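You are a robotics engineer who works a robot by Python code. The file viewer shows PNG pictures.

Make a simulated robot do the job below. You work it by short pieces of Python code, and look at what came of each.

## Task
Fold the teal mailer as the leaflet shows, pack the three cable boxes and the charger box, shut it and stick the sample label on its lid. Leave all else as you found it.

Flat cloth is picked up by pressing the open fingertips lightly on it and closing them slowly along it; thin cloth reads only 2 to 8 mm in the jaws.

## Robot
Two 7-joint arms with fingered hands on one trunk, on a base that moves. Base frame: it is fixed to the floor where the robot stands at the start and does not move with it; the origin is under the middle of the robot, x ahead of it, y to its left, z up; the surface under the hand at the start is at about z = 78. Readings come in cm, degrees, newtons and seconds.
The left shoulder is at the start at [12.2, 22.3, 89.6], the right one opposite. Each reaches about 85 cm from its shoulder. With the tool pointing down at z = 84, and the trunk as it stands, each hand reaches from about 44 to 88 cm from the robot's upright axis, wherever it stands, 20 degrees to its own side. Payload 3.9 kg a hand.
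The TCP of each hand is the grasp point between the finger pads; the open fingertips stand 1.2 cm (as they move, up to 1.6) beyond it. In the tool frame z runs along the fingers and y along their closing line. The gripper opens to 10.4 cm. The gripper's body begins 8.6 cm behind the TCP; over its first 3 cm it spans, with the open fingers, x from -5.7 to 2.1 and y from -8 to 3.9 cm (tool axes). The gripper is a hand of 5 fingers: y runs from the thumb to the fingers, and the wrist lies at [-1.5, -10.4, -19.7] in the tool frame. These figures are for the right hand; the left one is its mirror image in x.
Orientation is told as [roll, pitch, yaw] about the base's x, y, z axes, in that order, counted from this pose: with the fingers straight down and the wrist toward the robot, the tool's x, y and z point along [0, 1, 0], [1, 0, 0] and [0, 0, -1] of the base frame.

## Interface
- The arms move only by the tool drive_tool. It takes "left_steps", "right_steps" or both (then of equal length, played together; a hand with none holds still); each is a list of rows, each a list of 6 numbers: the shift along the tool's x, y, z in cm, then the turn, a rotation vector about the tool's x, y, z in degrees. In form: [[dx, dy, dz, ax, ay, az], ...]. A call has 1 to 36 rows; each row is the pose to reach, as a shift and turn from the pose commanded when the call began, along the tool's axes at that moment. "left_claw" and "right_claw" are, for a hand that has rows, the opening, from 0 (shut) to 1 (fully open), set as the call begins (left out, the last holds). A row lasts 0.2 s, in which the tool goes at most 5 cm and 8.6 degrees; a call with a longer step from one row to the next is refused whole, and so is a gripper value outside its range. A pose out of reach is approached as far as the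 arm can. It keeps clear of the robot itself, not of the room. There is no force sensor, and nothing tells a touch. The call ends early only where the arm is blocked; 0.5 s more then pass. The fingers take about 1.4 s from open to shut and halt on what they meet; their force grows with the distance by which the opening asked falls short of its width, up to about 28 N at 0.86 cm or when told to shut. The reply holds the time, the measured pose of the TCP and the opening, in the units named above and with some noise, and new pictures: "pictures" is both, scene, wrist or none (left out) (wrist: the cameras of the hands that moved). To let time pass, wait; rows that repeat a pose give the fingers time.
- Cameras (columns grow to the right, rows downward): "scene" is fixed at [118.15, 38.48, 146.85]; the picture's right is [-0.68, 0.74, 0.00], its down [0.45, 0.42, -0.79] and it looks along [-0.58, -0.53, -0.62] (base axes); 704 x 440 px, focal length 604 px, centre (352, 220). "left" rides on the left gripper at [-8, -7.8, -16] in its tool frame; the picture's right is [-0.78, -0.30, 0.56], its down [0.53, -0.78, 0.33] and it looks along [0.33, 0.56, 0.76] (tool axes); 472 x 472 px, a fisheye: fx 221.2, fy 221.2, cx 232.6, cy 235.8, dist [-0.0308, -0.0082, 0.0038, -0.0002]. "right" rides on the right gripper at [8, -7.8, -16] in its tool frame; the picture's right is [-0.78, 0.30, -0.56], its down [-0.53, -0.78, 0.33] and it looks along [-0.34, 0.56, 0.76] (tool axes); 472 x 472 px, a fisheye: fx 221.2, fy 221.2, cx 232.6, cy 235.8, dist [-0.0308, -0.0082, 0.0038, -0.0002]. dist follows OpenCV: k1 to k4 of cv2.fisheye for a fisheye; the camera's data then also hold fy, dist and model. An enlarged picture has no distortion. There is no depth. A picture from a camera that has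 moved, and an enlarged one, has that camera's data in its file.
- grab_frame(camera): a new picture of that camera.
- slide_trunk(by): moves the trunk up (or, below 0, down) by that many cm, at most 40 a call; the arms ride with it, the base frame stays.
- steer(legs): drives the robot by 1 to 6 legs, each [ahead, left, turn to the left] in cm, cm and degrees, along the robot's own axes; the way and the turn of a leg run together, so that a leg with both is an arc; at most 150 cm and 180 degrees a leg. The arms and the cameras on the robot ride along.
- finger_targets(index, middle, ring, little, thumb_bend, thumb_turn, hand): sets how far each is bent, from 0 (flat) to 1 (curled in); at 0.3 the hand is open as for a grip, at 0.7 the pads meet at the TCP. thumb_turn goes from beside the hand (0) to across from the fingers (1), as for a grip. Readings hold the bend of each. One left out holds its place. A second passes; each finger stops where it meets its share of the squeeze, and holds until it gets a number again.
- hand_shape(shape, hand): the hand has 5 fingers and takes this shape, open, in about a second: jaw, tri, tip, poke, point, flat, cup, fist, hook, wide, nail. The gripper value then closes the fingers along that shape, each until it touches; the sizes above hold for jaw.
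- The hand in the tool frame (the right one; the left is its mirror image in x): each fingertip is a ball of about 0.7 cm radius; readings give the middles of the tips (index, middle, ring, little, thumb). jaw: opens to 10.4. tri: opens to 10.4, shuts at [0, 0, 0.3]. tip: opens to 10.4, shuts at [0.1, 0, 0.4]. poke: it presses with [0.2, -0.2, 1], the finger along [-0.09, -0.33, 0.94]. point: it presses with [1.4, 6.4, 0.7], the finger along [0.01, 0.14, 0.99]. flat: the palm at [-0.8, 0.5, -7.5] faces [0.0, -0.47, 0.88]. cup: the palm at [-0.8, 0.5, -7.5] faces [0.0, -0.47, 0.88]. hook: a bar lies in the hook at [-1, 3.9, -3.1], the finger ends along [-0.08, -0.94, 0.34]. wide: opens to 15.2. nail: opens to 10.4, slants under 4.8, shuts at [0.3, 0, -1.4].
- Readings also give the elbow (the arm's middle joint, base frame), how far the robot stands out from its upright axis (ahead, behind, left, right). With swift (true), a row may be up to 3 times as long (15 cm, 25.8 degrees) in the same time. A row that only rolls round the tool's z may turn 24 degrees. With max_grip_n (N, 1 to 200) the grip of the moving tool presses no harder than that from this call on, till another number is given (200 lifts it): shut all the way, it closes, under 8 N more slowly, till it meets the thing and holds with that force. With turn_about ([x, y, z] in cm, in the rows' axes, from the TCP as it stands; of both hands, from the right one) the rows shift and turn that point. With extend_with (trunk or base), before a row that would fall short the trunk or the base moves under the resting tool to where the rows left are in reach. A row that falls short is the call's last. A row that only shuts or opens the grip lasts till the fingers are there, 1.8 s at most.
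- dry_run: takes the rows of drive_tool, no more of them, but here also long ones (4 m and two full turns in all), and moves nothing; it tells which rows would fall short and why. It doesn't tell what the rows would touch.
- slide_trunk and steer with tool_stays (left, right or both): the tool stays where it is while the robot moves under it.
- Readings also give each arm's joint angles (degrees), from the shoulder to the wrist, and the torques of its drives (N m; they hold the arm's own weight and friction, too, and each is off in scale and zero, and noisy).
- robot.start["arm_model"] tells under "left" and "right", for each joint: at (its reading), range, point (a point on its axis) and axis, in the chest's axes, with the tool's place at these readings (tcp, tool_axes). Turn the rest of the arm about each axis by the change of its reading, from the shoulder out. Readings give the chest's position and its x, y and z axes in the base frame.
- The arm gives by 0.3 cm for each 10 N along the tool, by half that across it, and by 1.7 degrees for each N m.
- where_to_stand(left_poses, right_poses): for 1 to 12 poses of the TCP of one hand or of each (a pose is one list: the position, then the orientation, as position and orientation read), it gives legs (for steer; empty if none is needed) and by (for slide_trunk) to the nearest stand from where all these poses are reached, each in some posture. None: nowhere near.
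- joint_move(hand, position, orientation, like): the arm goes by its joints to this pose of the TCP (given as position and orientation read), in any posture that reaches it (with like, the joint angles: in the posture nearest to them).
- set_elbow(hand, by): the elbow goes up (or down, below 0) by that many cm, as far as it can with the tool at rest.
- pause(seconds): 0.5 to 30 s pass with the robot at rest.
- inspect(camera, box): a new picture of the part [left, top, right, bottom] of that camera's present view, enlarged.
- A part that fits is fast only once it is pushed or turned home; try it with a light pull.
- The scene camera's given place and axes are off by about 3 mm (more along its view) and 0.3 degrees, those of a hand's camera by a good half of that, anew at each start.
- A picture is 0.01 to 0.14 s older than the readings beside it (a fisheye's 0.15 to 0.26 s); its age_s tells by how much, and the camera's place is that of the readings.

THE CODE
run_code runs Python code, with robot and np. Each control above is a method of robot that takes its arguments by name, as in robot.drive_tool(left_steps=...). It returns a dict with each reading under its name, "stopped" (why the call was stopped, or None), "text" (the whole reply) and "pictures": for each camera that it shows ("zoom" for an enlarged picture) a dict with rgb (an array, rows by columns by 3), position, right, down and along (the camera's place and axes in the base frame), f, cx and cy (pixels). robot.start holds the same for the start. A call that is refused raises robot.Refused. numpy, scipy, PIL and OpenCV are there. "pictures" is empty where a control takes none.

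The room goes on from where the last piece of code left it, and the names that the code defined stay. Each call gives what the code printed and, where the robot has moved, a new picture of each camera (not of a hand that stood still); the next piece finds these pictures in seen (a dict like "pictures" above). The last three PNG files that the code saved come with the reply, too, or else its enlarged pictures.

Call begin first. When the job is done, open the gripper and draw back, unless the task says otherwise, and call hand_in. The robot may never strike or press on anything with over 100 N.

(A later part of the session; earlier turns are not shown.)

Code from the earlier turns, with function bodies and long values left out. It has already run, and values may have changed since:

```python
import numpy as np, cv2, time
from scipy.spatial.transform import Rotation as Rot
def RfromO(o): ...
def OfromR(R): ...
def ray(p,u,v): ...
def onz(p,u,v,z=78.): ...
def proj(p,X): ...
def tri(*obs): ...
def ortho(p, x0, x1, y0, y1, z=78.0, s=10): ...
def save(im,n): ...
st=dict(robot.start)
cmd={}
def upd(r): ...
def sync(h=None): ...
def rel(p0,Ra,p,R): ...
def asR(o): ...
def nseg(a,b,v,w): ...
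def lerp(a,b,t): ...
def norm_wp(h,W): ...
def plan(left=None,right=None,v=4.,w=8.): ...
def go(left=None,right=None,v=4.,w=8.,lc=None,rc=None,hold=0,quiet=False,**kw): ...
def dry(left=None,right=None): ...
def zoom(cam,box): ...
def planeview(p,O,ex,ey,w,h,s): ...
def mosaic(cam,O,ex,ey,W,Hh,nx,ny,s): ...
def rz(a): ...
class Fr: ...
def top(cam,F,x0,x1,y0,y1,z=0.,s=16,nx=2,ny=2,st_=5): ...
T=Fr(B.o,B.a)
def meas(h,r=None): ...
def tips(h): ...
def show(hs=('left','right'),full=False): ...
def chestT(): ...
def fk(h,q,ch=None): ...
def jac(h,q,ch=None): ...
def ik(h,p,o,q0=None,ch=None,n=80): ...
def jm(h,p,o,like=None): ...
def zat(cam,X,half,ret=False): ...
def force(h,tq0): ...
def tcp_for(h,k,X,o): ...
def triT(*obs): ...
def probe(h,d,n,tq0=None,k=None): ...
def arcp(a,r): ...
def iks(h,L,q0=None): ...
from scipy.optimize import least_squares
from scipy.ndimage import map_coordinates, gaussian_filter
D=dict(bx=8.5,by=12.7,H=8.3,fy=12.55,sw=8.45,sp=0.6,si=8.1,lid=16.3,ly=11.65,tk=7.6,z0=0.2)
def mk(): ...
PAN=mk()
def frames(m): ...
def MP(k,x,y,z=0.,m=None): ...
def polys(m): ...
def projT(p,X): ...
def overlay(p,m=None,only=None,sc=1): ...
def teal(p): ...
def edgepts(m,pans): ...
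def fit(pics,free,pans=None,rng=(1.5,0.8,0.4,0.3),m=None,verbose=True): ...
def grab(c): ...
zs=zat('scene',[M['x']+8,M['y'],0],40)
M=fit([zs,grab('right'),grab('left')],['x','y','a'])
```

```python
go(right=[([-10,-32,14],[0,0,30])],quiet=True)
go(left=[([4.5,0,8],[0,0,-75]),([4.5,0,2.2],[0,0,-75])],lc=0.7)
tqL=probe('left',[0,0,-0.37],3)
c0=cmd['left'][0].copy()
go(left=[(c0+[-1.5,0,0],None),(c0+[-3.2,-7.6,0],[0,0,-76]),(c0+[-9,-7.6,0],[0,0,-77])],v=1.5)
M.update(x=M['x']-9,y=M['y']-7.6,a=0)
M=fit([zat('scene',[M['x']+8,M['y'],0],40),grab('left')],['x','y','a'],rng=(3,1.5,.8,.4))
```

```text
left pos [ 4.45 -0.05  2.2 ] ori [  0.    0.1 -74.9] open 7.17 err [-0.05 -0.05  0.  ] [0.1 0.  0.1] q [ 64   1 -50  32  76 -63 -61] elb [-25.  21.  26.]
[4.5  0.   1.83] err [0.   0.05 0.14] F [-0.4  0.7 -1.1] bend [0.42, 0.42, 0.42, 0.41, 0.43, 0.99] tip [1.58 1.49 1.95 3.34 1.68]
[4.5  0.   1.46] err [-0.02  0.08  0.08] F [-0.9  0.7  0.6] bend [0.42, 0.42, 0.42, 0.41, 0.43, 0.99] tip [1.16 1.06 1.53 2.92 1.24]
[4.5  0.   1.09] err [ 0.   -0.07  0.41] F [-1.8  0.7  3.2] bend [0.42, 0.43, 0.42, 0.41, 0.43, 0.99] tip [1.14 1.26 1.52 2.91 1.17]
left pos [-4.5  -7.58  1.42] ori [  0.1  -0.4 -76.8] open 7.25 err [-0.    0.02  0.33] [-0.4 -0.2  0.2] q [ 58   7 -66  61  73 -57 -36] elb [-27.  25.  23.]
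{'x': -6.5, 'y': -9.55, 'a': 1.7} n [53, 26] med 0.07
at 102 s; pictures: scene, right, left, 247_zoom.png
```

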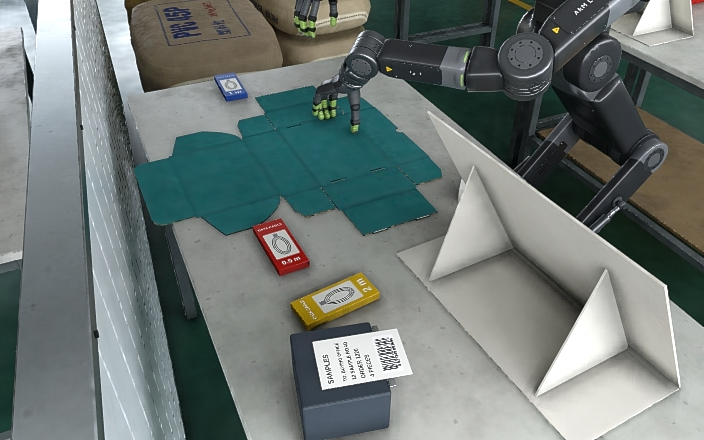

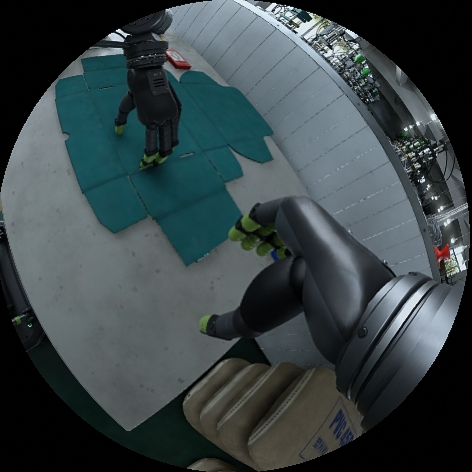

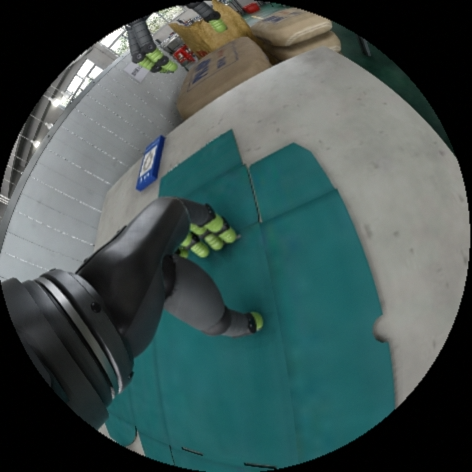

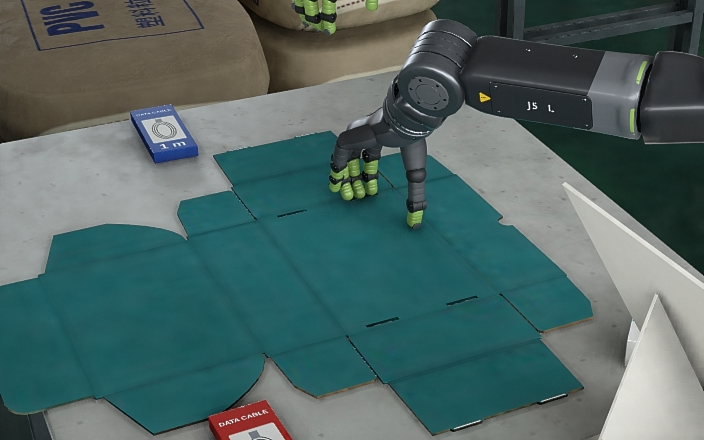

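```python
M.update(x=1.62,y=0.1,a=1.9)
go(left=[([-4.5,-3,8],None)],quiet=True)
upd(robot.hand_shape(shape='flat',hand='left')); go(left=[(None,None)],hold=3,quiet=True); print(st['left_fingertips'],st['left_bend'])
M=fit([zat('scene',[M['x']+8,M['y'],0],40),grab('left')],['x','y','a'])
o=[0,0,-40]
go(left=[tcp_for('left',1,[8,0,6],o),tcp_for('left',1,[8,0,1.9],o)])
tqL=probe('left',[0,0,-0.35],4)
save(zat('scene',[3,3,2],16)['rgb'],'a.png')
```

```text
[[-1.19, 9.58, -2.52], [1.12, 10.63, -1.95], [3.23, 9.72, -2.44], [5.43, 7.31, -3.26], [-4.1, 5.7, -4.67]] [0.0, 0.0, 0.0, 0.03, 0.32, 0.0]
{'x': 1.56, 'y': 0.35, 'a': 1.4} n [301, 146] med 0.07
left pos [-0.67  6.    0.16] ori [  0.    0.  -39.9] open 0.0 err [0.19 0.02 0.21] [0.  0.  0.1] q [ 53  25 -65  77  51 -51   7] elb [-30.  34.  22.]
[-0.86  5.97 -0.4 ] err [-0.04 -0.04  0.09] F [-4.3  1.2  2.9] bend [0.0, 0.0, 0.0, 0.03, 0.32, 0.0] tip [2.21 1.64 2.13 2.95 4.36]
[-0.86  5.97 -0.75] err [ 0.09 -0.07  0.16] F [-4.1  1.3  3.2] bend [0.0, 0.0, 0.0, 0.03, 0.32, 0.0] tip [1.91 1.34 1.83 2.66 4.07]
[-0.86  5.97 -1.1 ] err [-0.19  0.04  0.2 ] F [-2.2  0.5  2.3] bend [0.0, 0.0, 0.0, 0.03, 0.32, 0.0] tip [1.62 1.05 1.54 2.36 3.77]
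[-0.86  5.97 -1.45] err [-0.06  0.06  0.24] F [-4.8  2.5  4.9] bend [0.0, 0.0, 0.0, 0.03, 0.32, 0.0] tip [1.34 0.96 1.26 2.08 3.48]
at 109 s; pictures: scene, left, a.png
```

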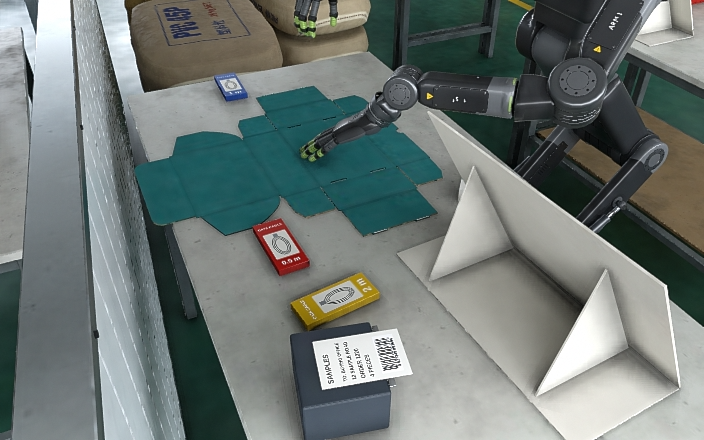

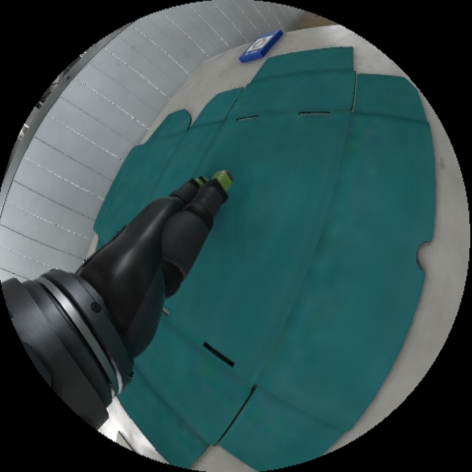

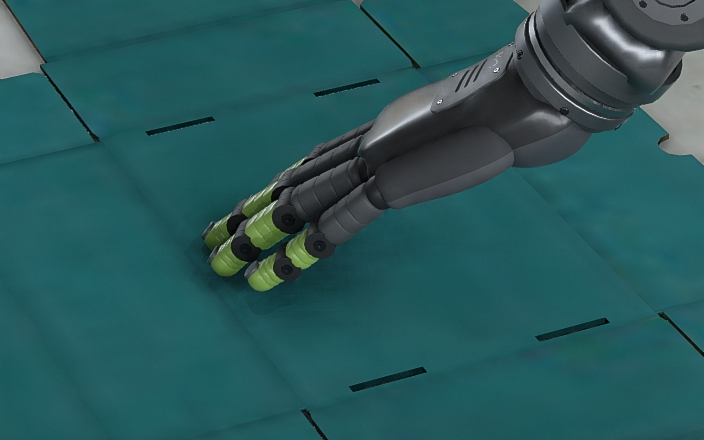

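```python
probe('left',[0,0,-0.3],2,tqL)
c0=cmd['left'][0].copy()
go(left=[(c0+[-2.5,0,0],None)],v=1.0)
def fitflat(extra=(),rng=(3,1.5,.8,.4),pans=None,cams=()):
    global M
    M=fit([zat('scene',[M['x']+6,M['y'],2],40)]+[grab(c) for c in cams],['x','y','a']+list(extra),pans=pans,rng=rng)
M['x']-=1.2; fitflat()
```

```text
[-0.86  5.97 -1.75] err [ 0.06 -0.06  0.32] F [ 1.6 -1.3  1.9] bend [0.0, 0.0, 0.0, 0.03, 0.32, 0.0] tip [1.16 0.96 1.08 1.88 3.28]
[-0.86  5.97 -2.05] err [ 0.02 -0.01  0.55] F [-0.7  0.2  7.5] bend [0.0, 0.0, 0.0, 0.02, 0.32, 0.0] tip [1.22 0.88 1.15 1.92 3.28]
left pos [-3.23  6.02 -1.4 ] ori [  0.1  -1.3 -39.9] open 0.0 err [0.14 0.04 0.65] [-0.8 -1.1  0.1] q [ 49  27 -65  82  46 -50  10] elb [-32.  35.  20.]
{'x': -0.59, 'y': 0.46, 'a': 1.2} n [286] med 0.05
at 112 s; pictures: scene, left, 268_zoom.png
```

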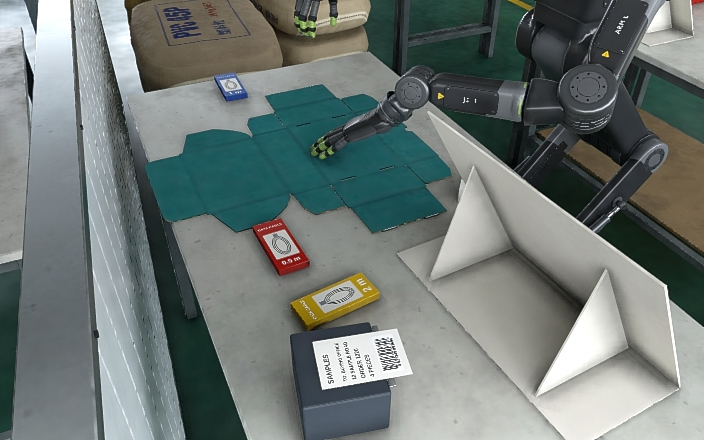

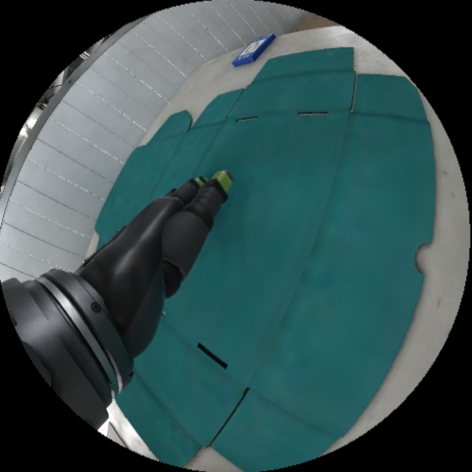

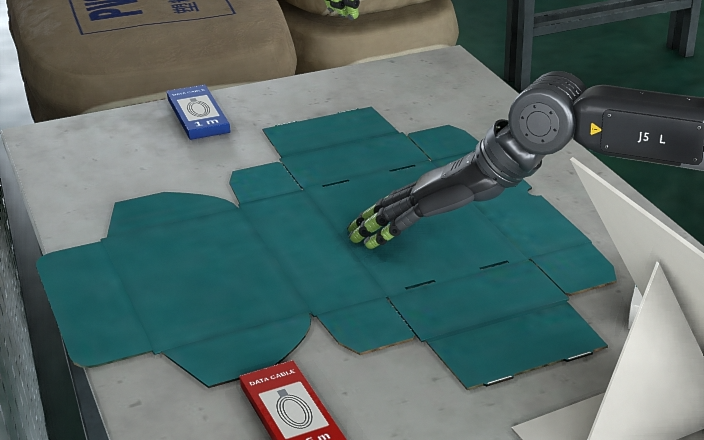

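```python
c0=cmd['left'][0].copy()
go(left=[(c0+[-1.2,-8,0],None)],v=1.3,quiet=True); M['x']-=1.2; M['y']-=8; fitflat()
c0=cmd['left'][0].copy(); dx=-16.3-M['x']; dy=-7.5-M['y']
go(left=[(c0+[dx,dy,0],None)],v=1.3); M['x']+=dx; M['y']+=dy; fitflat()
```

```text
{'x': -1.87, 'y': -7.13, 'a': 3.4} n [286] med 0.04
left pos [-18.86  -2.53  -1.49] ori [  0.2  -1.4 -39.7] open 0.0 err [ 0.13 -0.14  0.56] [-0.7 -1.2  0.3] q [ 37  24 -70 109  19 -65  36] elb [-37.  35.  16.]
{'x': -15.58, 'y': -7.29, 'a': 0.2} n [227] med 0.07
at 117 s; pictures: scene, left, 272_zoom.png, 275_zoom.png
```

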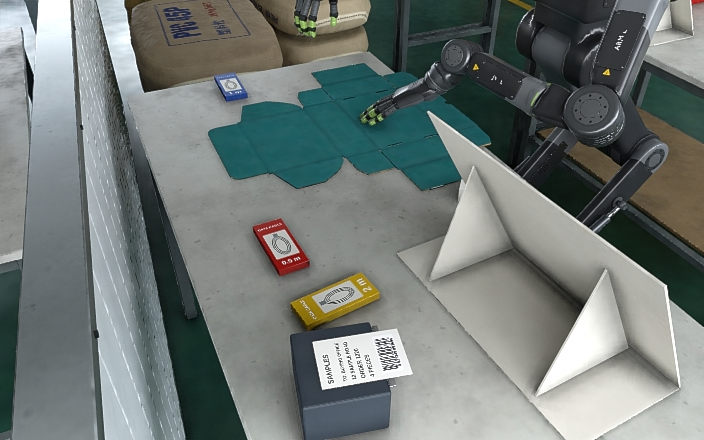

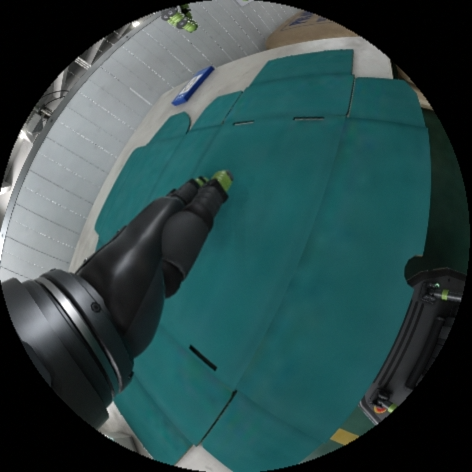

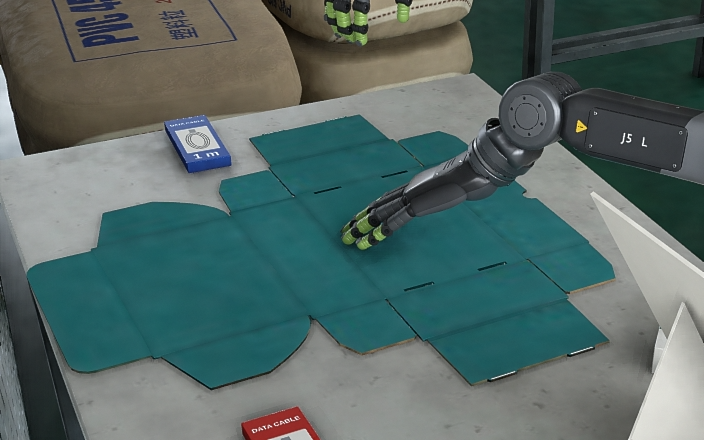

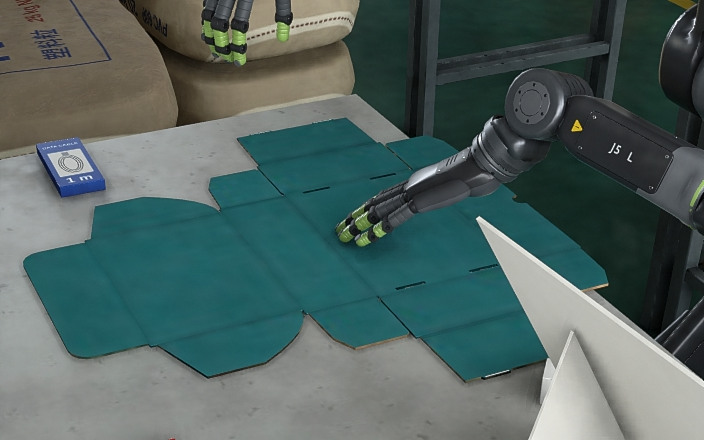

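```python
def nopic(): save(np.zeros((2,2,3),np.uint8),'n.png')
c0=cmd['left'][0].copy()
go(left=[(c0+[-1.0,0,0],None)],v=1.0,quiet=True); M['x']-=0.9
go(left=[(cmd['left'][0]+[0,0,4],None)],quiet=True); fitflat()
def BP(x,y,z=0.): return Fr([M['x'],M['y'],0],M['a']).P(x,y,z)
o=[0,8,-85]
FL=np.array([1.12,10.63,-1.95])
iks('left',[tcp_for('left',FL,BP(5,0,1),o)])
go(left=[tcp_for('left',FL,BP(5,0,5),o),tcp_for('left',FL,BP(5,0,1.6),o)])
tqL=probe('left',[0,0,-0.45],3)
upd(robot.hand_shape(shape='nail',hand='right'))
o=[0,-15,25]
TH=np.array([0.18,-3.04,-1.43])
iks('right',[tcp_for('right',TH,BP(-19.5,-5,-1.1),o),tcp_for('right',TH,BP(-19.5,-5,6),o)])
go(right=[tcp_for('right',TH,BP(-15,-12,12),o)],rc=0.42)
for i in range(2): upd(robot.finger_targets(index=0.95,hand='right'))
print(st['right_fingertips']); nopic()
```

```text
{'x': -16.65, 'y': -7.24, 'a': 0.0} n [230] med 0.07
[-13.7   3.4   0.5] [  0.   8. -85.] [ 56.  28. -73.  90.  73. -63. -31.] 0.0 elb [-30.  36.  23.] wr [-13.  11.  22.]
left pos [-13.78   3.44   1.31] ori [  0.1   7.8 -84.9] open 0.0 err [-0.07  0.01  0.16] [-0.2 -0.1  0.1] q [ 56  28 -72  92  73 -64 -30] elb [-30.  36.  24.]
[-13.71   3.43   0.7 ] err [-0.17  0.06  0.08] F [-0.7  0.3  0.7] bend [0.0, 0.0, 0.0, 0.02, 0.32, 0.0] tip [1.96 1.26 1.87 3.14 4.62]
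[-13.71   3.43   0.25] err [0.02 0.15 0.09] F [-1.1  0.7  1.5] bend [0.0, 0.0, 0.0, 0.02, 0.32, 0.0] tip [1.53 0.96 1.44 2.71 4.19]
[-13.71   3.43  -0.2 ] err [-0.08  0.08  0.27] F [-0.7  1.1  3.2] bend [0.0, 0.0, 0.0, 0.02, 0.32, 0.0] tip [1.36 0.76 1.29 2.54 3.97]
[-33.1 -11.   -1.7] [ -0. -15.  25.] [  2.  54. -69. 136. -30. -56.  68.] 0.0 elb [-54. -48.  20.] wr [-46. -19.  15.]
[-33.1 -11.    5.4] [ -0. -15.  25.] [  7.  56. -69. 144. -22. -67.  62.] 4.21 elb [-52. -49.  21.] wr [-45. -19.  19.]
right pos [-23.39 -21.96  12.21] ori [ -0.1 -11.   26.5] open 4.32 err [ 5.18 -3.95  0.8 ] [-1.8  3.6  1.5] q [ 45  83 -71 144  25 -43  56] elb [-50. -55.  37.]
[[0.51, -0.54, -3.45], [-0.86, -0.33, -4.67], [-2.43, -0.71, -5.61], [-3.67, -0.77, -6.15], [0.1, -3.02, -1.56]]
at 130 s; pictures: scene, right, left
```

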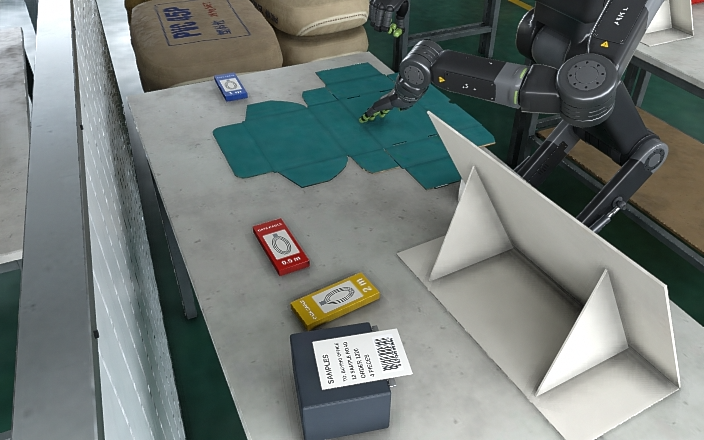

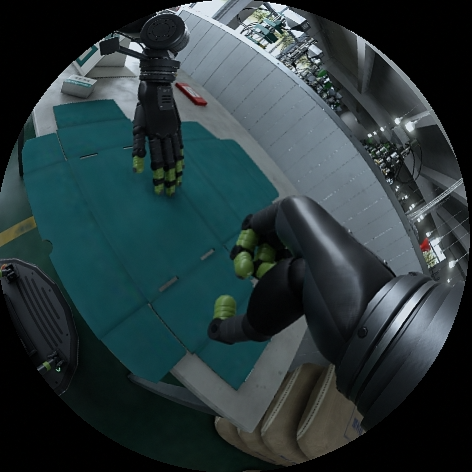

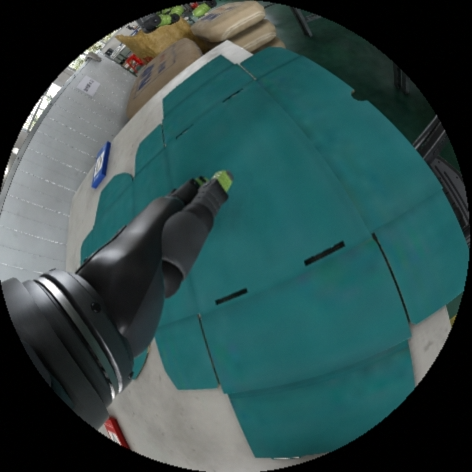

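```python
sync('right')
def go(left=None,right=None,v=4.,w=8.,lc=None,rc=None,hold=0,quiet=False,tol=1.6,**kw):
    P=plan(left,right,v,w)
    for h in P: P[h]+=[P[h][-1]]*hold
    n=len(next(iter(P.values()))); r=None
    for i in range(0,n,36):
        a=dict(kw)
        for h in P:
            a[h+'_steps']=[[float(x) for x in rel(*cmd[h],*q)] for q in P[h][i:i+36]]
        if i==0:
            if lc is not None:a['left_claw']=lc
            if rc is not None:a['right_claw']=rc
        r=upd(robot.drive_tool(**a))
        for h in P: cmd[h]=P[h][min(i+35,n-1)]
        extra=[l for l in r['text'].split('\n') if not l.startswith(('time','left_','right_','trunk travel','robot x','stands out','chest '))]
        bad=r['stopped'] or any('short' in l for l in extra) or any(np.linalg.norm(meas(h)[0]-cmd[h][0])>tol for h in P)
        if bad:
            print('!! STOP/SHORT',r['stopped'],extra); show(list(P))
            for h in P: sync(h)
            nopic(); raise RuntimeError('short')
        if extra: print(extra)
    if not quiet: show(list(P))
    return r
go(left=[(cmd['left'][0]+[0,0,4],None)],quiet=True)
r=upd(robot.steer(legs=[[-6,0,0]])); sync(); print(r['stopped'],chestT()[0],r['stands out'])
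o=[0,-15,25]
iks('right',[tcp_for('right',TH,BP(-19.5,-5,-1.1),o),tcp_for('right',TH,BP(-19.5,-5,6),o),tcp_for('right',TH,BP(-14,-5,6),o),tcp_for('right',TH,BP(-9,-5,8),o)])
iks('left',[tcp_for('left',FL,BP(5,0,1),[0,8,-85])]); nopic()
```

```text
["left joints allow a turn about the tool's z of: [150.0, -110.0]"]
None [-65.01  -0.19  40.51] [49.7, 36.9, 43.8, 61.4]
[-33.1 -11.   -1.7] [ -0. -15.  25.] [ 13.  52. -69. 131. -18. -54.  65.] 0.0 elb [-56. -47.  19.] wr [-46. -19.  15.]
[-33.1 -11.    5.4] [ -0. -15.  25.] [ 20.  55. -68. 142.  -8. -64.  61.] 0.0 elb [-54. -48.  21.] wr [-46. -19.  22.]
[-27.6 -11.    5.4] [ -0. -15.  25.] [ 29.  53. -67. 135.   2. -60.  59.] 0.0 elb [-51. -47.  22.] wr [-41. -19.  22.]
[-22.6 -11.    7.4] [ -0. -15.  25.] [ 38.  51. -66. 129.  12. -59.  56.] 0.0 elb [-48. -47.  23.] wr [-36. -19.  24.]
[-13.7   3.4   0.5] [  0.   8. -85.] [ 59.  21. -70.  73.  78. -65. -42.] 0.0 elb [-35.  32.  24.] wr [-13.  11.  22.]
at 133 s; pictures: scene, right, left
```

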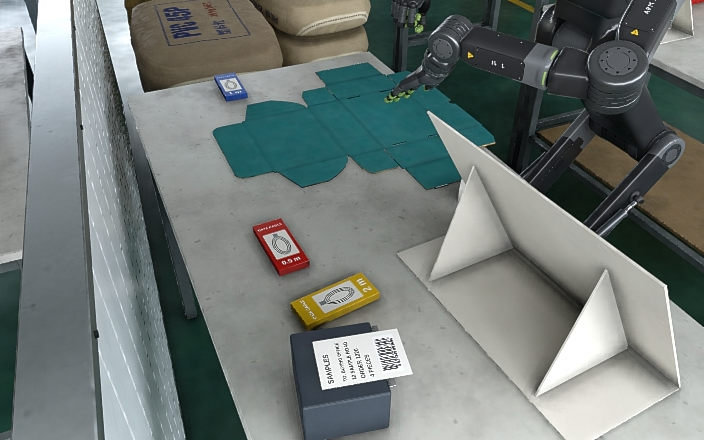

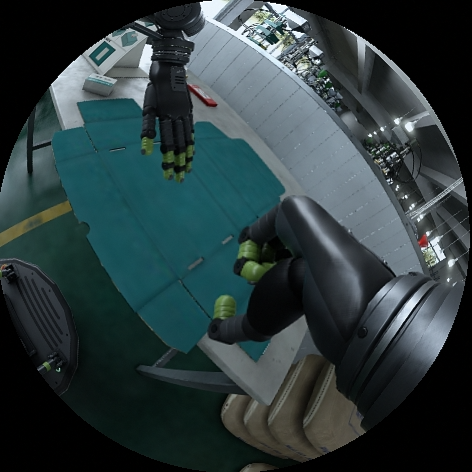

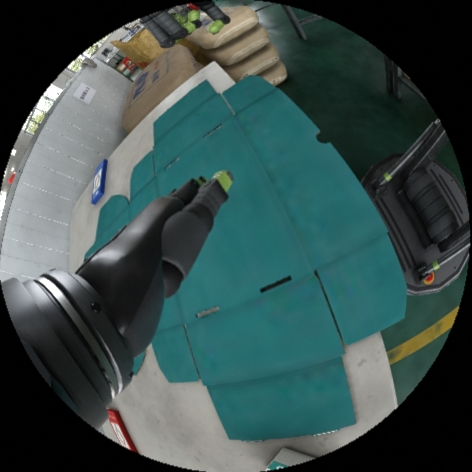

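```python
src_go=go
def go(*a,**k):
    import io,contextlib
    f=io.StringIO()
    try:
        with contextlib.redirect_stdout(f): r=src_go(*a,**k)
    finally:
        s=''.join(l+'\n' for l in f.getvalue().split('\n') if l and not(l.startswith('["') and 'allow a turn' in l and l.count('"')<=4)); print(s,end='')
    return r
oL=[0,3,-85]
go(left=[tcp_for('left',FL,BP(5,0,5),oL),tcp_for('left',FL,BP(5,0,1.5),oL)],quiet=True)
tqL=probe('left',[0,0,-0.6],3)
TH=np.array(st['right_fingertips'][4]); oR=[0,-15,25]
go(right=[tcp_for('right',TH,BP(-16,-6,5),oR),tcp_for('right',TH,BP(-19,-5,2.5),oR),tcp_for('right',TH,BP(-19,-5,-1.05),oR)],v=3)
go(right=[tcp_for('right',TH,BP(-15.6,-5,-1.05),oR)],v=1.2)
tqR=np.array(st['right_joint torques'])
def Farc(th,r=7.0,y=-5,n=0.9):
    t=np.radians(th); return BP(-8.5-r*np.cos(t)-n*np.sin(t),y,0.2+r*np.sin(t)-n*np.cos(t))
save(zat('right',BP(-15.5,-4,0),6)['rgb'],'a.png')
for th in (3,8,15,25,35,45):
    go(right=[tcp_for('right',TH,Farc(th),oR)],quiet=True); print(th,meas('right')[0]-cmd['right'][0],force('right',tqR).round(1))
```

```text
[-13.7    3.35  -0.49] err [ 0.16  0.13 -0.04] F [-0.1  2.   3. ] bend [0.0, 0.0, 0.0, 0.0, 0.32, 0.0] tip [1.52 0.92 1.43 2.54 3.86]
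[-13.7    3.35  -1.09] err [0.12 0.14 0.12] F [-0.8  1.6  6. ] bend [0.0, 0.0, 0.0, 0.0, 0.32, 0.0] tip [1.18 0.81 1.11 2.2  3.46]
[-13.7    3.35  -1.69] err [0.25 0.08 0.51] F [-1.4  1.7 10.9] bend [0.0, 0.0, 0.0, 0.0, 0.32, 0.0] tip [1.1  0.87 1.04 2.34 3.32]
right pos [-32.52 -10.89  -1.67] ori [  0.3 -15.1  24.7] open 2.41 err [0.08 0.04 0.11] [ 0.3  0.  -0.2] q [ 23  53 -79 130 -19 -56  72] elb [-53. -47.  21.]
right pos [-29.23 -10.96  -1.63] ori [  0.3 -15.   24.7] open 2.45 err [-0.04 -0.03  0.15] [ 0.3  0.1 -0.2] q [ 27  52 -78 127 -14 -53  70] elb [-51. -47.  21.]
3 [-0.07  0.04 -0.04] [-1.  -0.  -0.8]
8 [-0.05 -0.02 -0.08] [-0.9  0.5 -2. ]
15 [ 0.01  0.05 -0.18] [-0.7  0.8 -2. ]
25 [-0.15  0.02 -0.15] [-2.4 -0.  -2. ]
35 [-0.13 -0.02 -0.04] [-4.6 -1.6 -0.5]
45 [-0.34  0.09 -0.04] [-6.3 -0.7 -1.9]
at 144 s; pictures: scene, right, left, a.png
```

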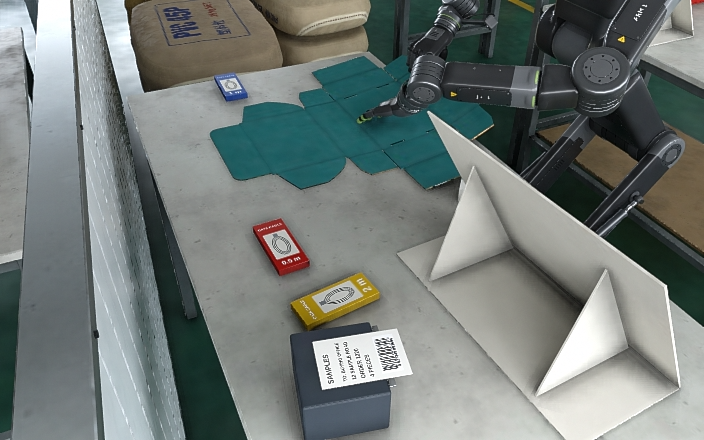

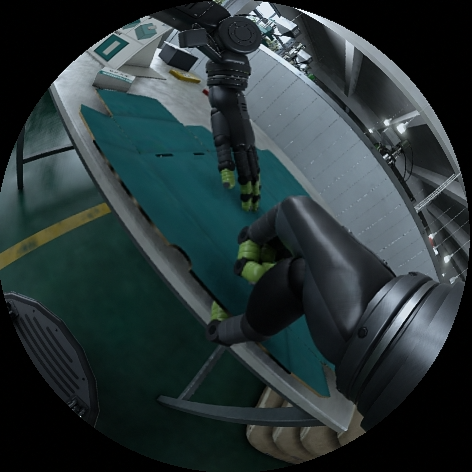

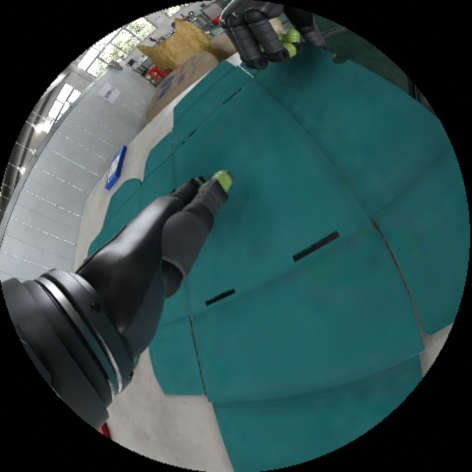

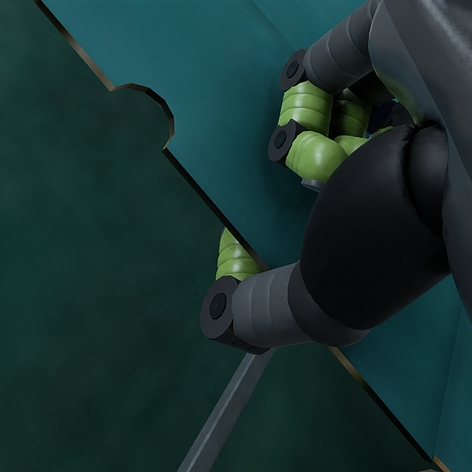

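```python
zs=zat('scene',[M['x']+4,M['y'],2],36)
M.update(F=20,ry=7,z=1.0,K=7)
M=fit([zs,grab('left'),grab('right')],['x','y','a','z','ry','F','K'],rng=(2.5,1.5,1,.6,.4))
save(np.hstack([overlay(zs),overlay(grab('left'))[16:456],overlay(grab('right'))[16:456]]),'a.png'); show(full=True)
```

```text
{'x': -15.88, 'y': -6.84, 'a': 0.9, 'z': 1.3, 'ry': 7.1, 'F': 13.9, 'K': 6.9} n [222, 177, 167] med 0.12
left pos [-13.16   3.18  -0.81] ori [  0.6   0.2 -83.8] open 0.0 err [ 0.54 -0.16  0.88] [-2.7 -0.9  1.2] q [ 54  23 -66  73  81 -59 -49] elb [-36.  33.  22.]
   bend [0.0, 0.0, 0.0, 0.0, 0.32, 0.0] tips [[-13.3, -6.51, 1.64], [-10.9, -7.22, 1.17], [-8.92, -6.14, 1.63], [-6.95, -3.8, 2.82], [-16.67, -2.95, 3.8]] tq [7.3, 1.37, -1.1, 2.45, -0.66, -2.11, -0.16]
right pos [-28.02 -10.84   3.75] ori [  0.3 -15.   24.7] open 2.58 err [-0.34  0.09 -0.04] [ 0.3  0.1 -0.2] q [ 34  54 -76 133  -3 -59  66] elb [-49. -48.  23.]
   bend [0.95, 0.93, 0.95, 0.96, 0.39, 1.0] tips [[-30.39, -11.5, 8.17], [-29.04, -12.28, 8.17], [-28.93, -13.97, 8.97], [-28.59, -15.18, 9.47], [-31.3, -12.04, 4.26]] tq [16.32, 3.22, 5.6, 2.26, -2.28, 0.87, 0.08]
at 144 s; pictures: a.png
```

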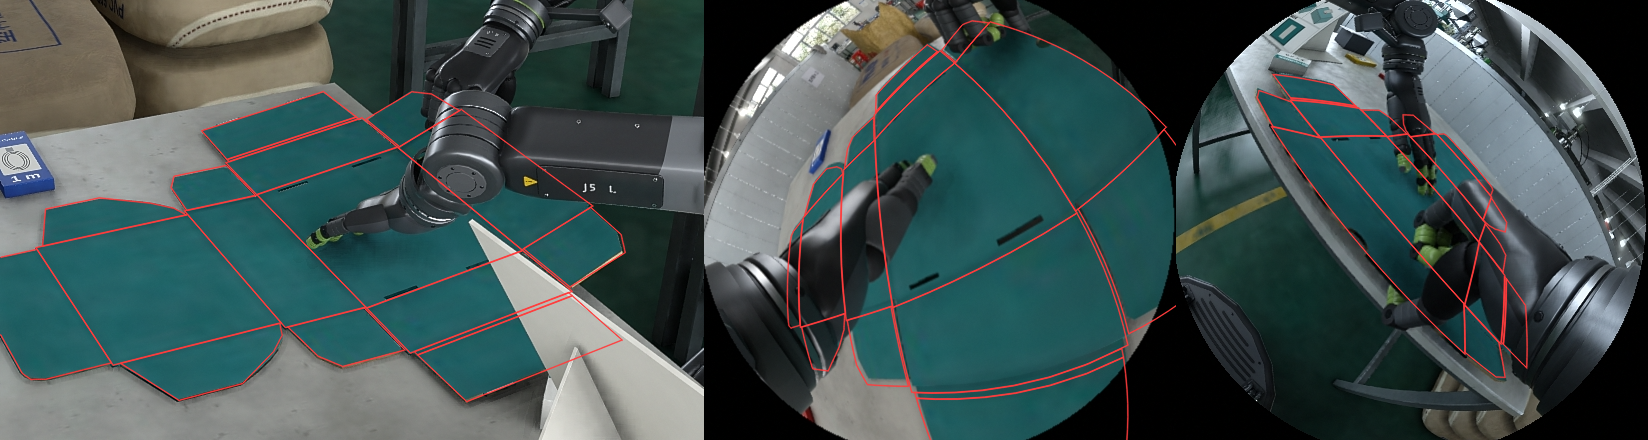

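```python
M.update(z=0,ry=0,F=0,K=0)
go(right=[tcp_for('right',TH,Farc(20),oR),tcp_for('right',TH,Farc(-3),oR)],v=1.5,quiet=True)
go(left=[(cmd['left'][0]+[0,0,6],None)],quiet=True)
upd(robot.hand_shape(shape='point',hand='left')); go(left=[(None,None)],hold=3,quiet=True); print(st['left_fingertips'],st['left_bend'])
M=fit([zat('scene',[M['x']+4,M['y'],2],36),grab('left'),grab('right')],['x','y','a','F'],rng=(2,1,.6,.4))
PL=np.array(st['left_fingertips'][0]); oL=[0,-10,-85]
iks('left',[tcp_for('left',PL,BP(-5,2,1),oL)])
go(left=[tcp_for('left',PL,BP(-5,2,5),oL),tcp_for('left',PL,BP(-5,2,1.5),oL)])
tqL=probe('left',[0,0,-0.4],3); nopic()
```

```text
[[-1.42, 6.29, 0.01], [0.98, -0.73, -5.78], [2.41, -1.0, -6.18], [3.76, -0.95, -6.66], [-1.78, 3.07, -2.81]] [0.29, 1.0, 1.0, 1.0, 0.98, 0.87]
{'x': -15.01, 'y': -6.76, 'a': 2.2, 'F': -1.9} n [208, 215, 189] med 0.1
[-19.2   1.3  -0.1] [  0. -10. -85.] [ 43.  28. -59.  87.  82. -55. -49.] 0.0 elb [-41.  36.  19.] wr [-19.  15.  18.]
left pos [-19.13   1.44   0.35] ori [  0.2 -10.  -84.9] open 9.61 err [ 0.07  0.1  -0.07] [ 0.  -0.2  0.1] q [ 46  30 -63  88  84 -52 -48] elb [-40.  37.  20.]
[-19.21   1.34   0.02] err [ 0.03  0.23 -0.16] F [0.9 0.3 0.5] bend [0.29, 1.0, 1.0, 1.0, 0.98, 0.87] tip [0.94 5.43 5.78 6.27 3.15]
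[-19.21   1.34  -0.38] err [0.09 0.08 0.01] F [ 1.  -0.5  3.8] bend [0.28, 1.0, 1.0, 1.0, 0.98, 0.87] tip [0.75 5.19 5.54 6.02 2.94]
[-19.21   1.34  -0.78] err [0.18 0.26 0.4 ] F [-0.7  2.5  8.8] bend [0.27, 1.0, 1.0, 1.0, 0.98, 0.87] tip [0.77 5.16 5.5  5.98 2.96]
at 151 s; pictures: scene, right, left
```

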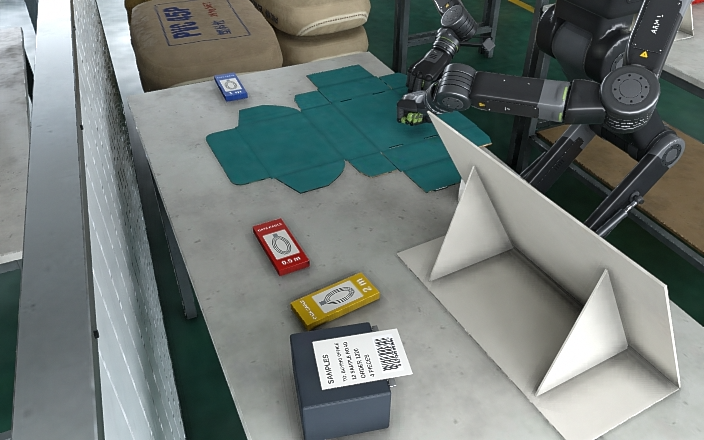

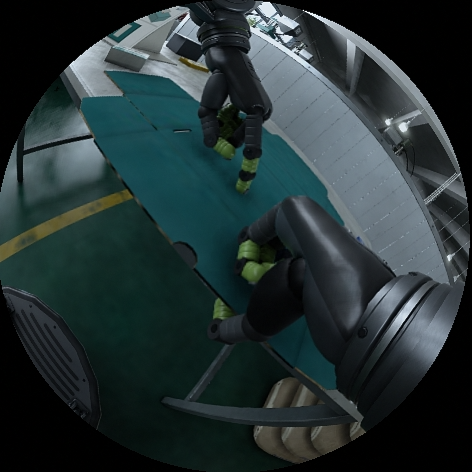

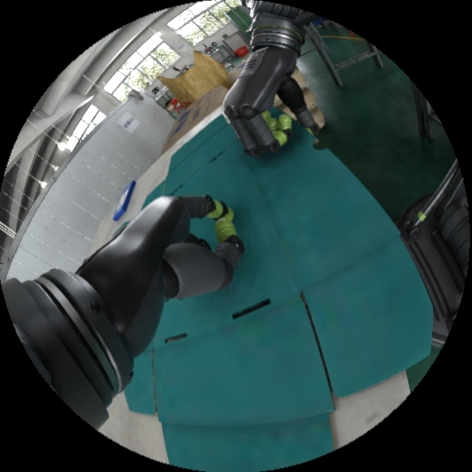

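```python
probe('left',[0,0,-0.15],1,tqL)
TH=np.array(st['right_fingertips'][4])
go(right=[tcp_for('right',TH,Farc(-3,7.3),oR)],quiet=True); tqR=np.array(st['right_joint torques'])
for th in (5,15,25,35,45,60):
    go(right=[tcp_for('right',TH,Farc(th,7.3),oR)],quiet=True,v=1.0); print(th,meas('right')[0]-cmd['right'][0],force('right',tqR).round(1),force('left',tqL).round(1))
def look(free,cams=('left','right'),rng=(2,1.2,.7,.4),pans=None,half=34,c=None,ov=True):
    global M
    pics=[zat('scene',c if c is not None else [M['x']+4,M['y'],5],half)]+[grab(c) for c in cams]
    if free: M=fit(pics,free,rng=rng,pans=pans)
    ims=[overlay(p) if ov else p['rgb'] for p in pics]
    save(np.hstack([ims[0]]+[i[16:456] for i in ims[1:]]),'a.png'); return pics
M['F']=55
pics=look(['x','y','a','F'])
```

```text
[-19.21   1.34  -0.93] err [0.15 0.17 0.37] F [0.9 0.4 9.1] bend [0.28, 1.0, 1.0, 1.0, 0.98, 0.87] tip [0.74 4.97 5.31 5.8  2.79]
5 [ 0.3   0.07 -0.07] [ 2.4  0.9 -1.5] [ 2.8 -1.6  8.2]
15 [0.22 0.11 0.05] [ 3.2  0.8 -2.2] [ 3. -2.  9.]
25 [ 0.13  0.04 -0.15] [ 3.1  1.5 -3.7] [ 2.5 -3.1 10.1]
35 [ 0.2   0.02 -0.13] [ 2.   1.7 -5.5] [ 1.7 -2.5  9.6]
45 [ 0.14  0.2  -0.13] [ 0.2  0.7 -4.9] [ 1.6 -0.7 11.1]
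60 [ 0.04 -0.   -0.06] [-2.8 -1.3 -3.6] [ 2.3 -2.   9.9]
{'x': -14.75, 'y': -6.82, 'a': 3.3, 'F': 56.7} n [206, 149, 200] med 0.11
at 158 s; pictures: scene, right, a.png
```

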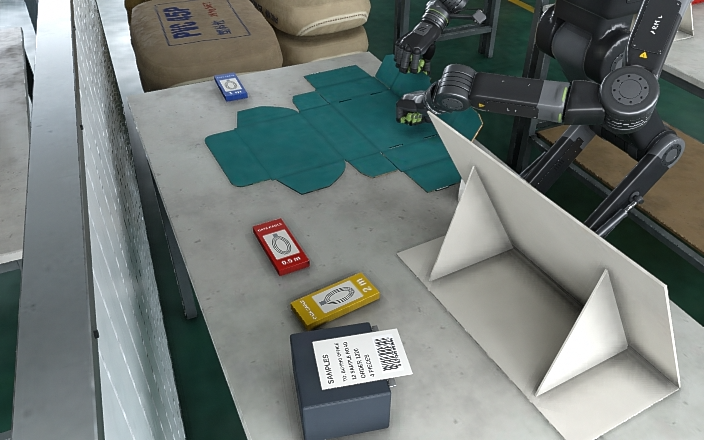

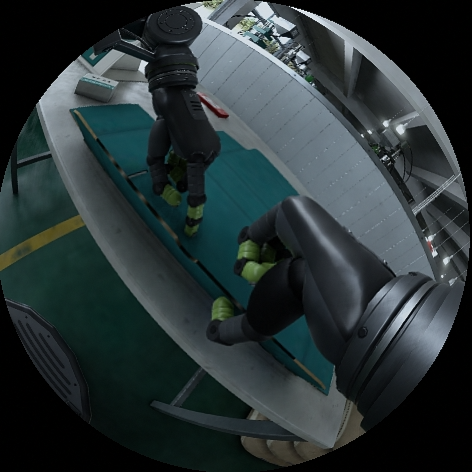

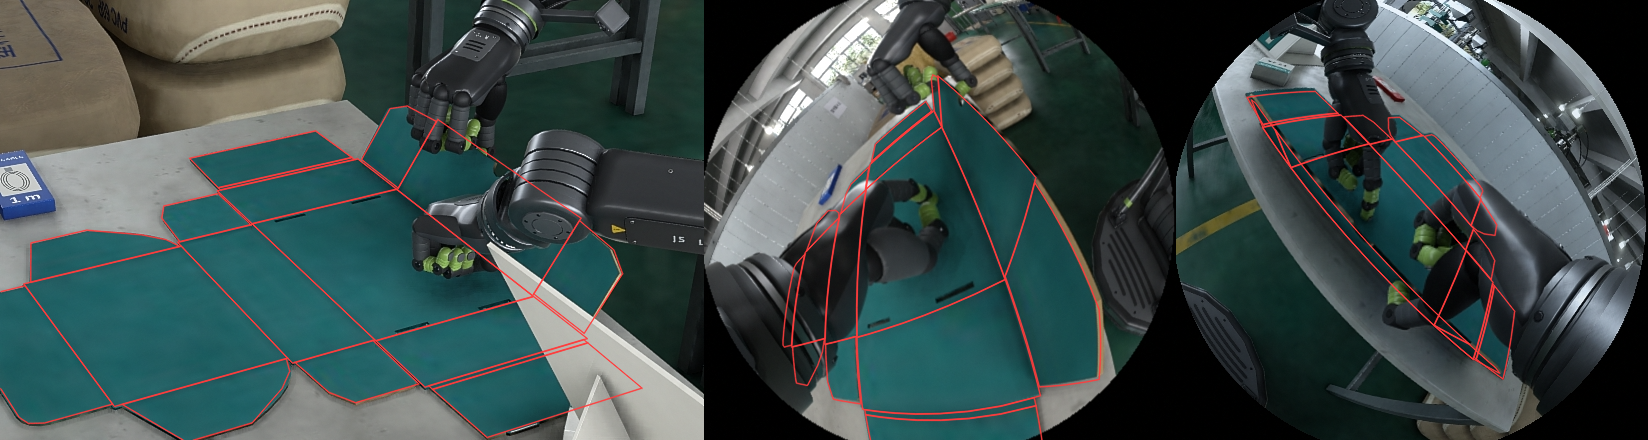

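```python
go(right=[tcp_for('right',TH,Farc(th,7.2),oR) for th in (70,80,90,95)],quiet=True,v=1.2)
M['F']=90; look(['x','y','a','F'])
go(right=[tcp_for('right',TH,Farc(th,7.2),oR) for th in (85,75,65,55,45,35)],quiet=True,v=1.2)
best=[]
pics=[zat('scene',[M['x']+4,M['y'],5],34),grab('left'),grab('right')]
for f0 in (40,55,70,80):
    m=dict(M);m['F']=f0; fit(pics,['F'],m=m,pans=['F','eFL','eFR'])
```

```text
{'x': -14.48, 'y': -6.68, 'a': 4.5, 'F': 95.5} n [213, 178, 199] med 0.14
{'F': 52.4} n [26, 39, 48] med 0.1
{'F': 52.4} n [26, 39, 48] med 0.1
{'F': 52.3} n [26, 38, 49] med 0.1
{'F': 79.6} n [10, 9, 29] med 0.36
at 162 s; pictures: scene, right, a.png
```

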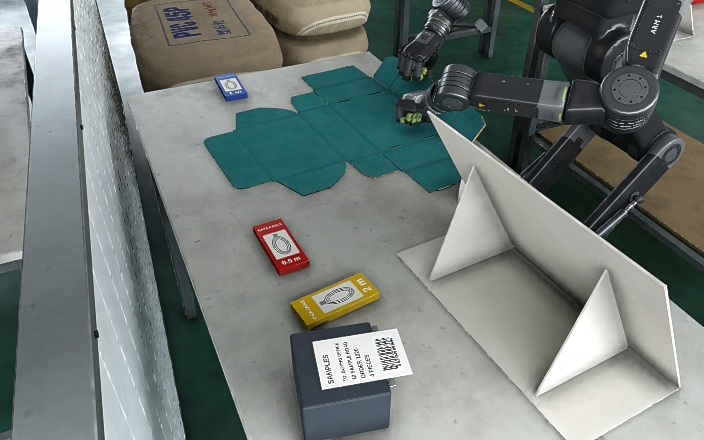

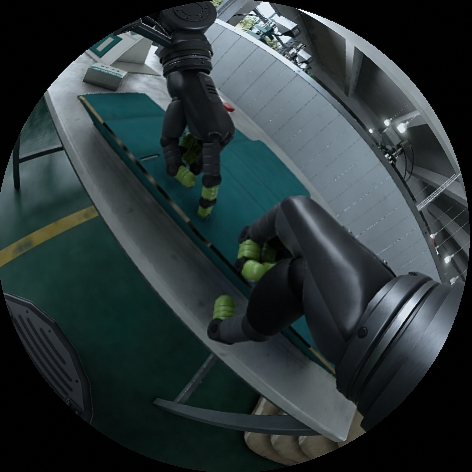

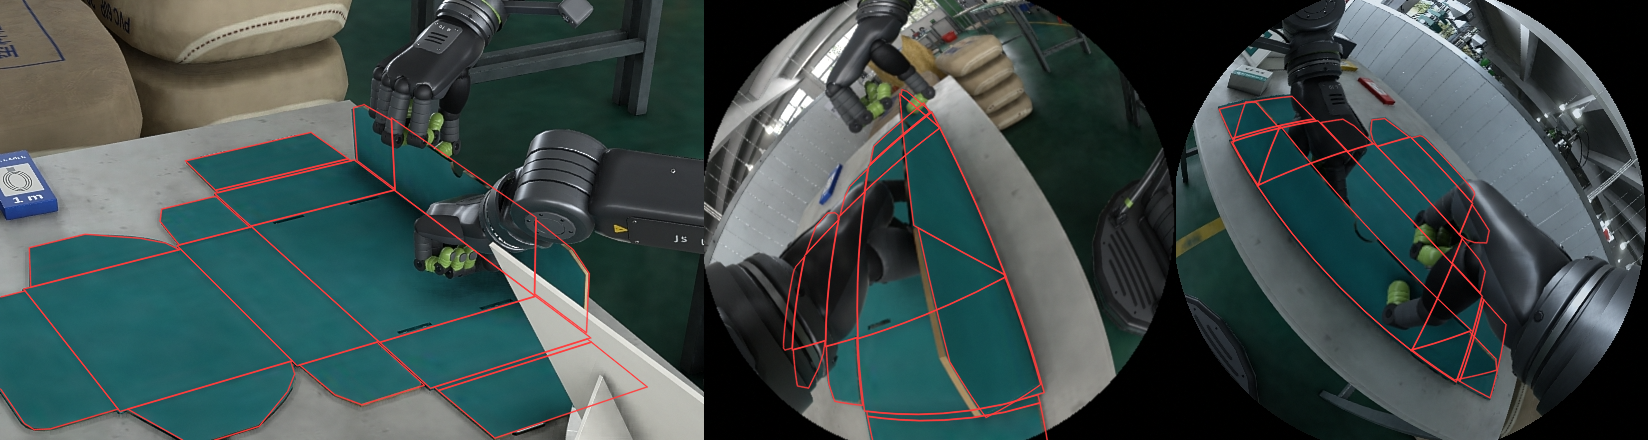

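```python
M['F']=52
def press(h,off,X,o,depth=0.95,via=None,up=4):
    W=[(cmd[h][0]+[0,0,up],None)] if up else []
    W+=via or []
    W+=[tcp_for(h,off,np.array(X)+[0,0,max(up,3)],o),tcp_for(h,off,np.array(X)+[0,0,1.5],o)]
    go(**{h:W},quiet=True,v=3); tq=np.array(st[h+'_joint torques'])
    go(**{h:[tcp_for(h,off,np.array(X)+[0,0,1.05-depth],o)]},quiet=True,v=0.6); print('press',h,force(h,tq).round(1),(meas(h)[0]-cmd[h][0]).round(2),st[h+'_bend']); return tq
tqL=press('left',PL,BP(2,5,0),[0,-10,-80])
oR2=[0,-5,12]
go(right=[tcp_for('right',TH,Farc(50,7.2),oR),tcp_for('right',TH,Farc(65,7.2),[0,-10,18])]+[tcp_for('right',TH,Farc(th,7.0),oR2) for th in (80,95,110,125,140)],v=1.2)
M['F']=140; look(['x','y','a','F'])
go(right=[tcp_for('right',TH,Farc(th,7.0),oR2) for th in (125,110,95,80,65,55)],quiet=True,v=1.2)
def scan(k,vals,pans,pics=None,free=None):
    pics=pics or [zat('scene',[M['x']+4,M['y'],5],34),grab('left'),grab('right')]
    for f0 in vals:
        m=dict(M);m[k]=f0; fit(pics,free or [k],m=m,pans=pans)
scan('F',(70,85,100),['F','eFL','eFR'])
```

```text
press left [-2.   3.7 10.1] [0.17 0.15 0.35] [0.27, 1.0, 1.0, 1.0, 0.98, 0.87]
right pos [-14.58 -11.45   4.49] ori [ 0. -5. 12.] open 2.49 err [0.11 0.09 0.25] [-0.  0.  0.] q [ 50  40 -70 110  23 -67  59] elb [-41. -42.  24.]
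{'x': -13.58, 'y': -6.55, 'a': 8.8, 'F': 144.1} n [193, 164, 160] med 0.16
{'F': 67.4} n [22, 39, 45] med 0.1
{'F': 67.4} n [22, 39, 45] med 0.1
{'F': 107.4} n [9, 5, 14] med 0.22
at 171 s; pictures: scene, right, left, a.png
```

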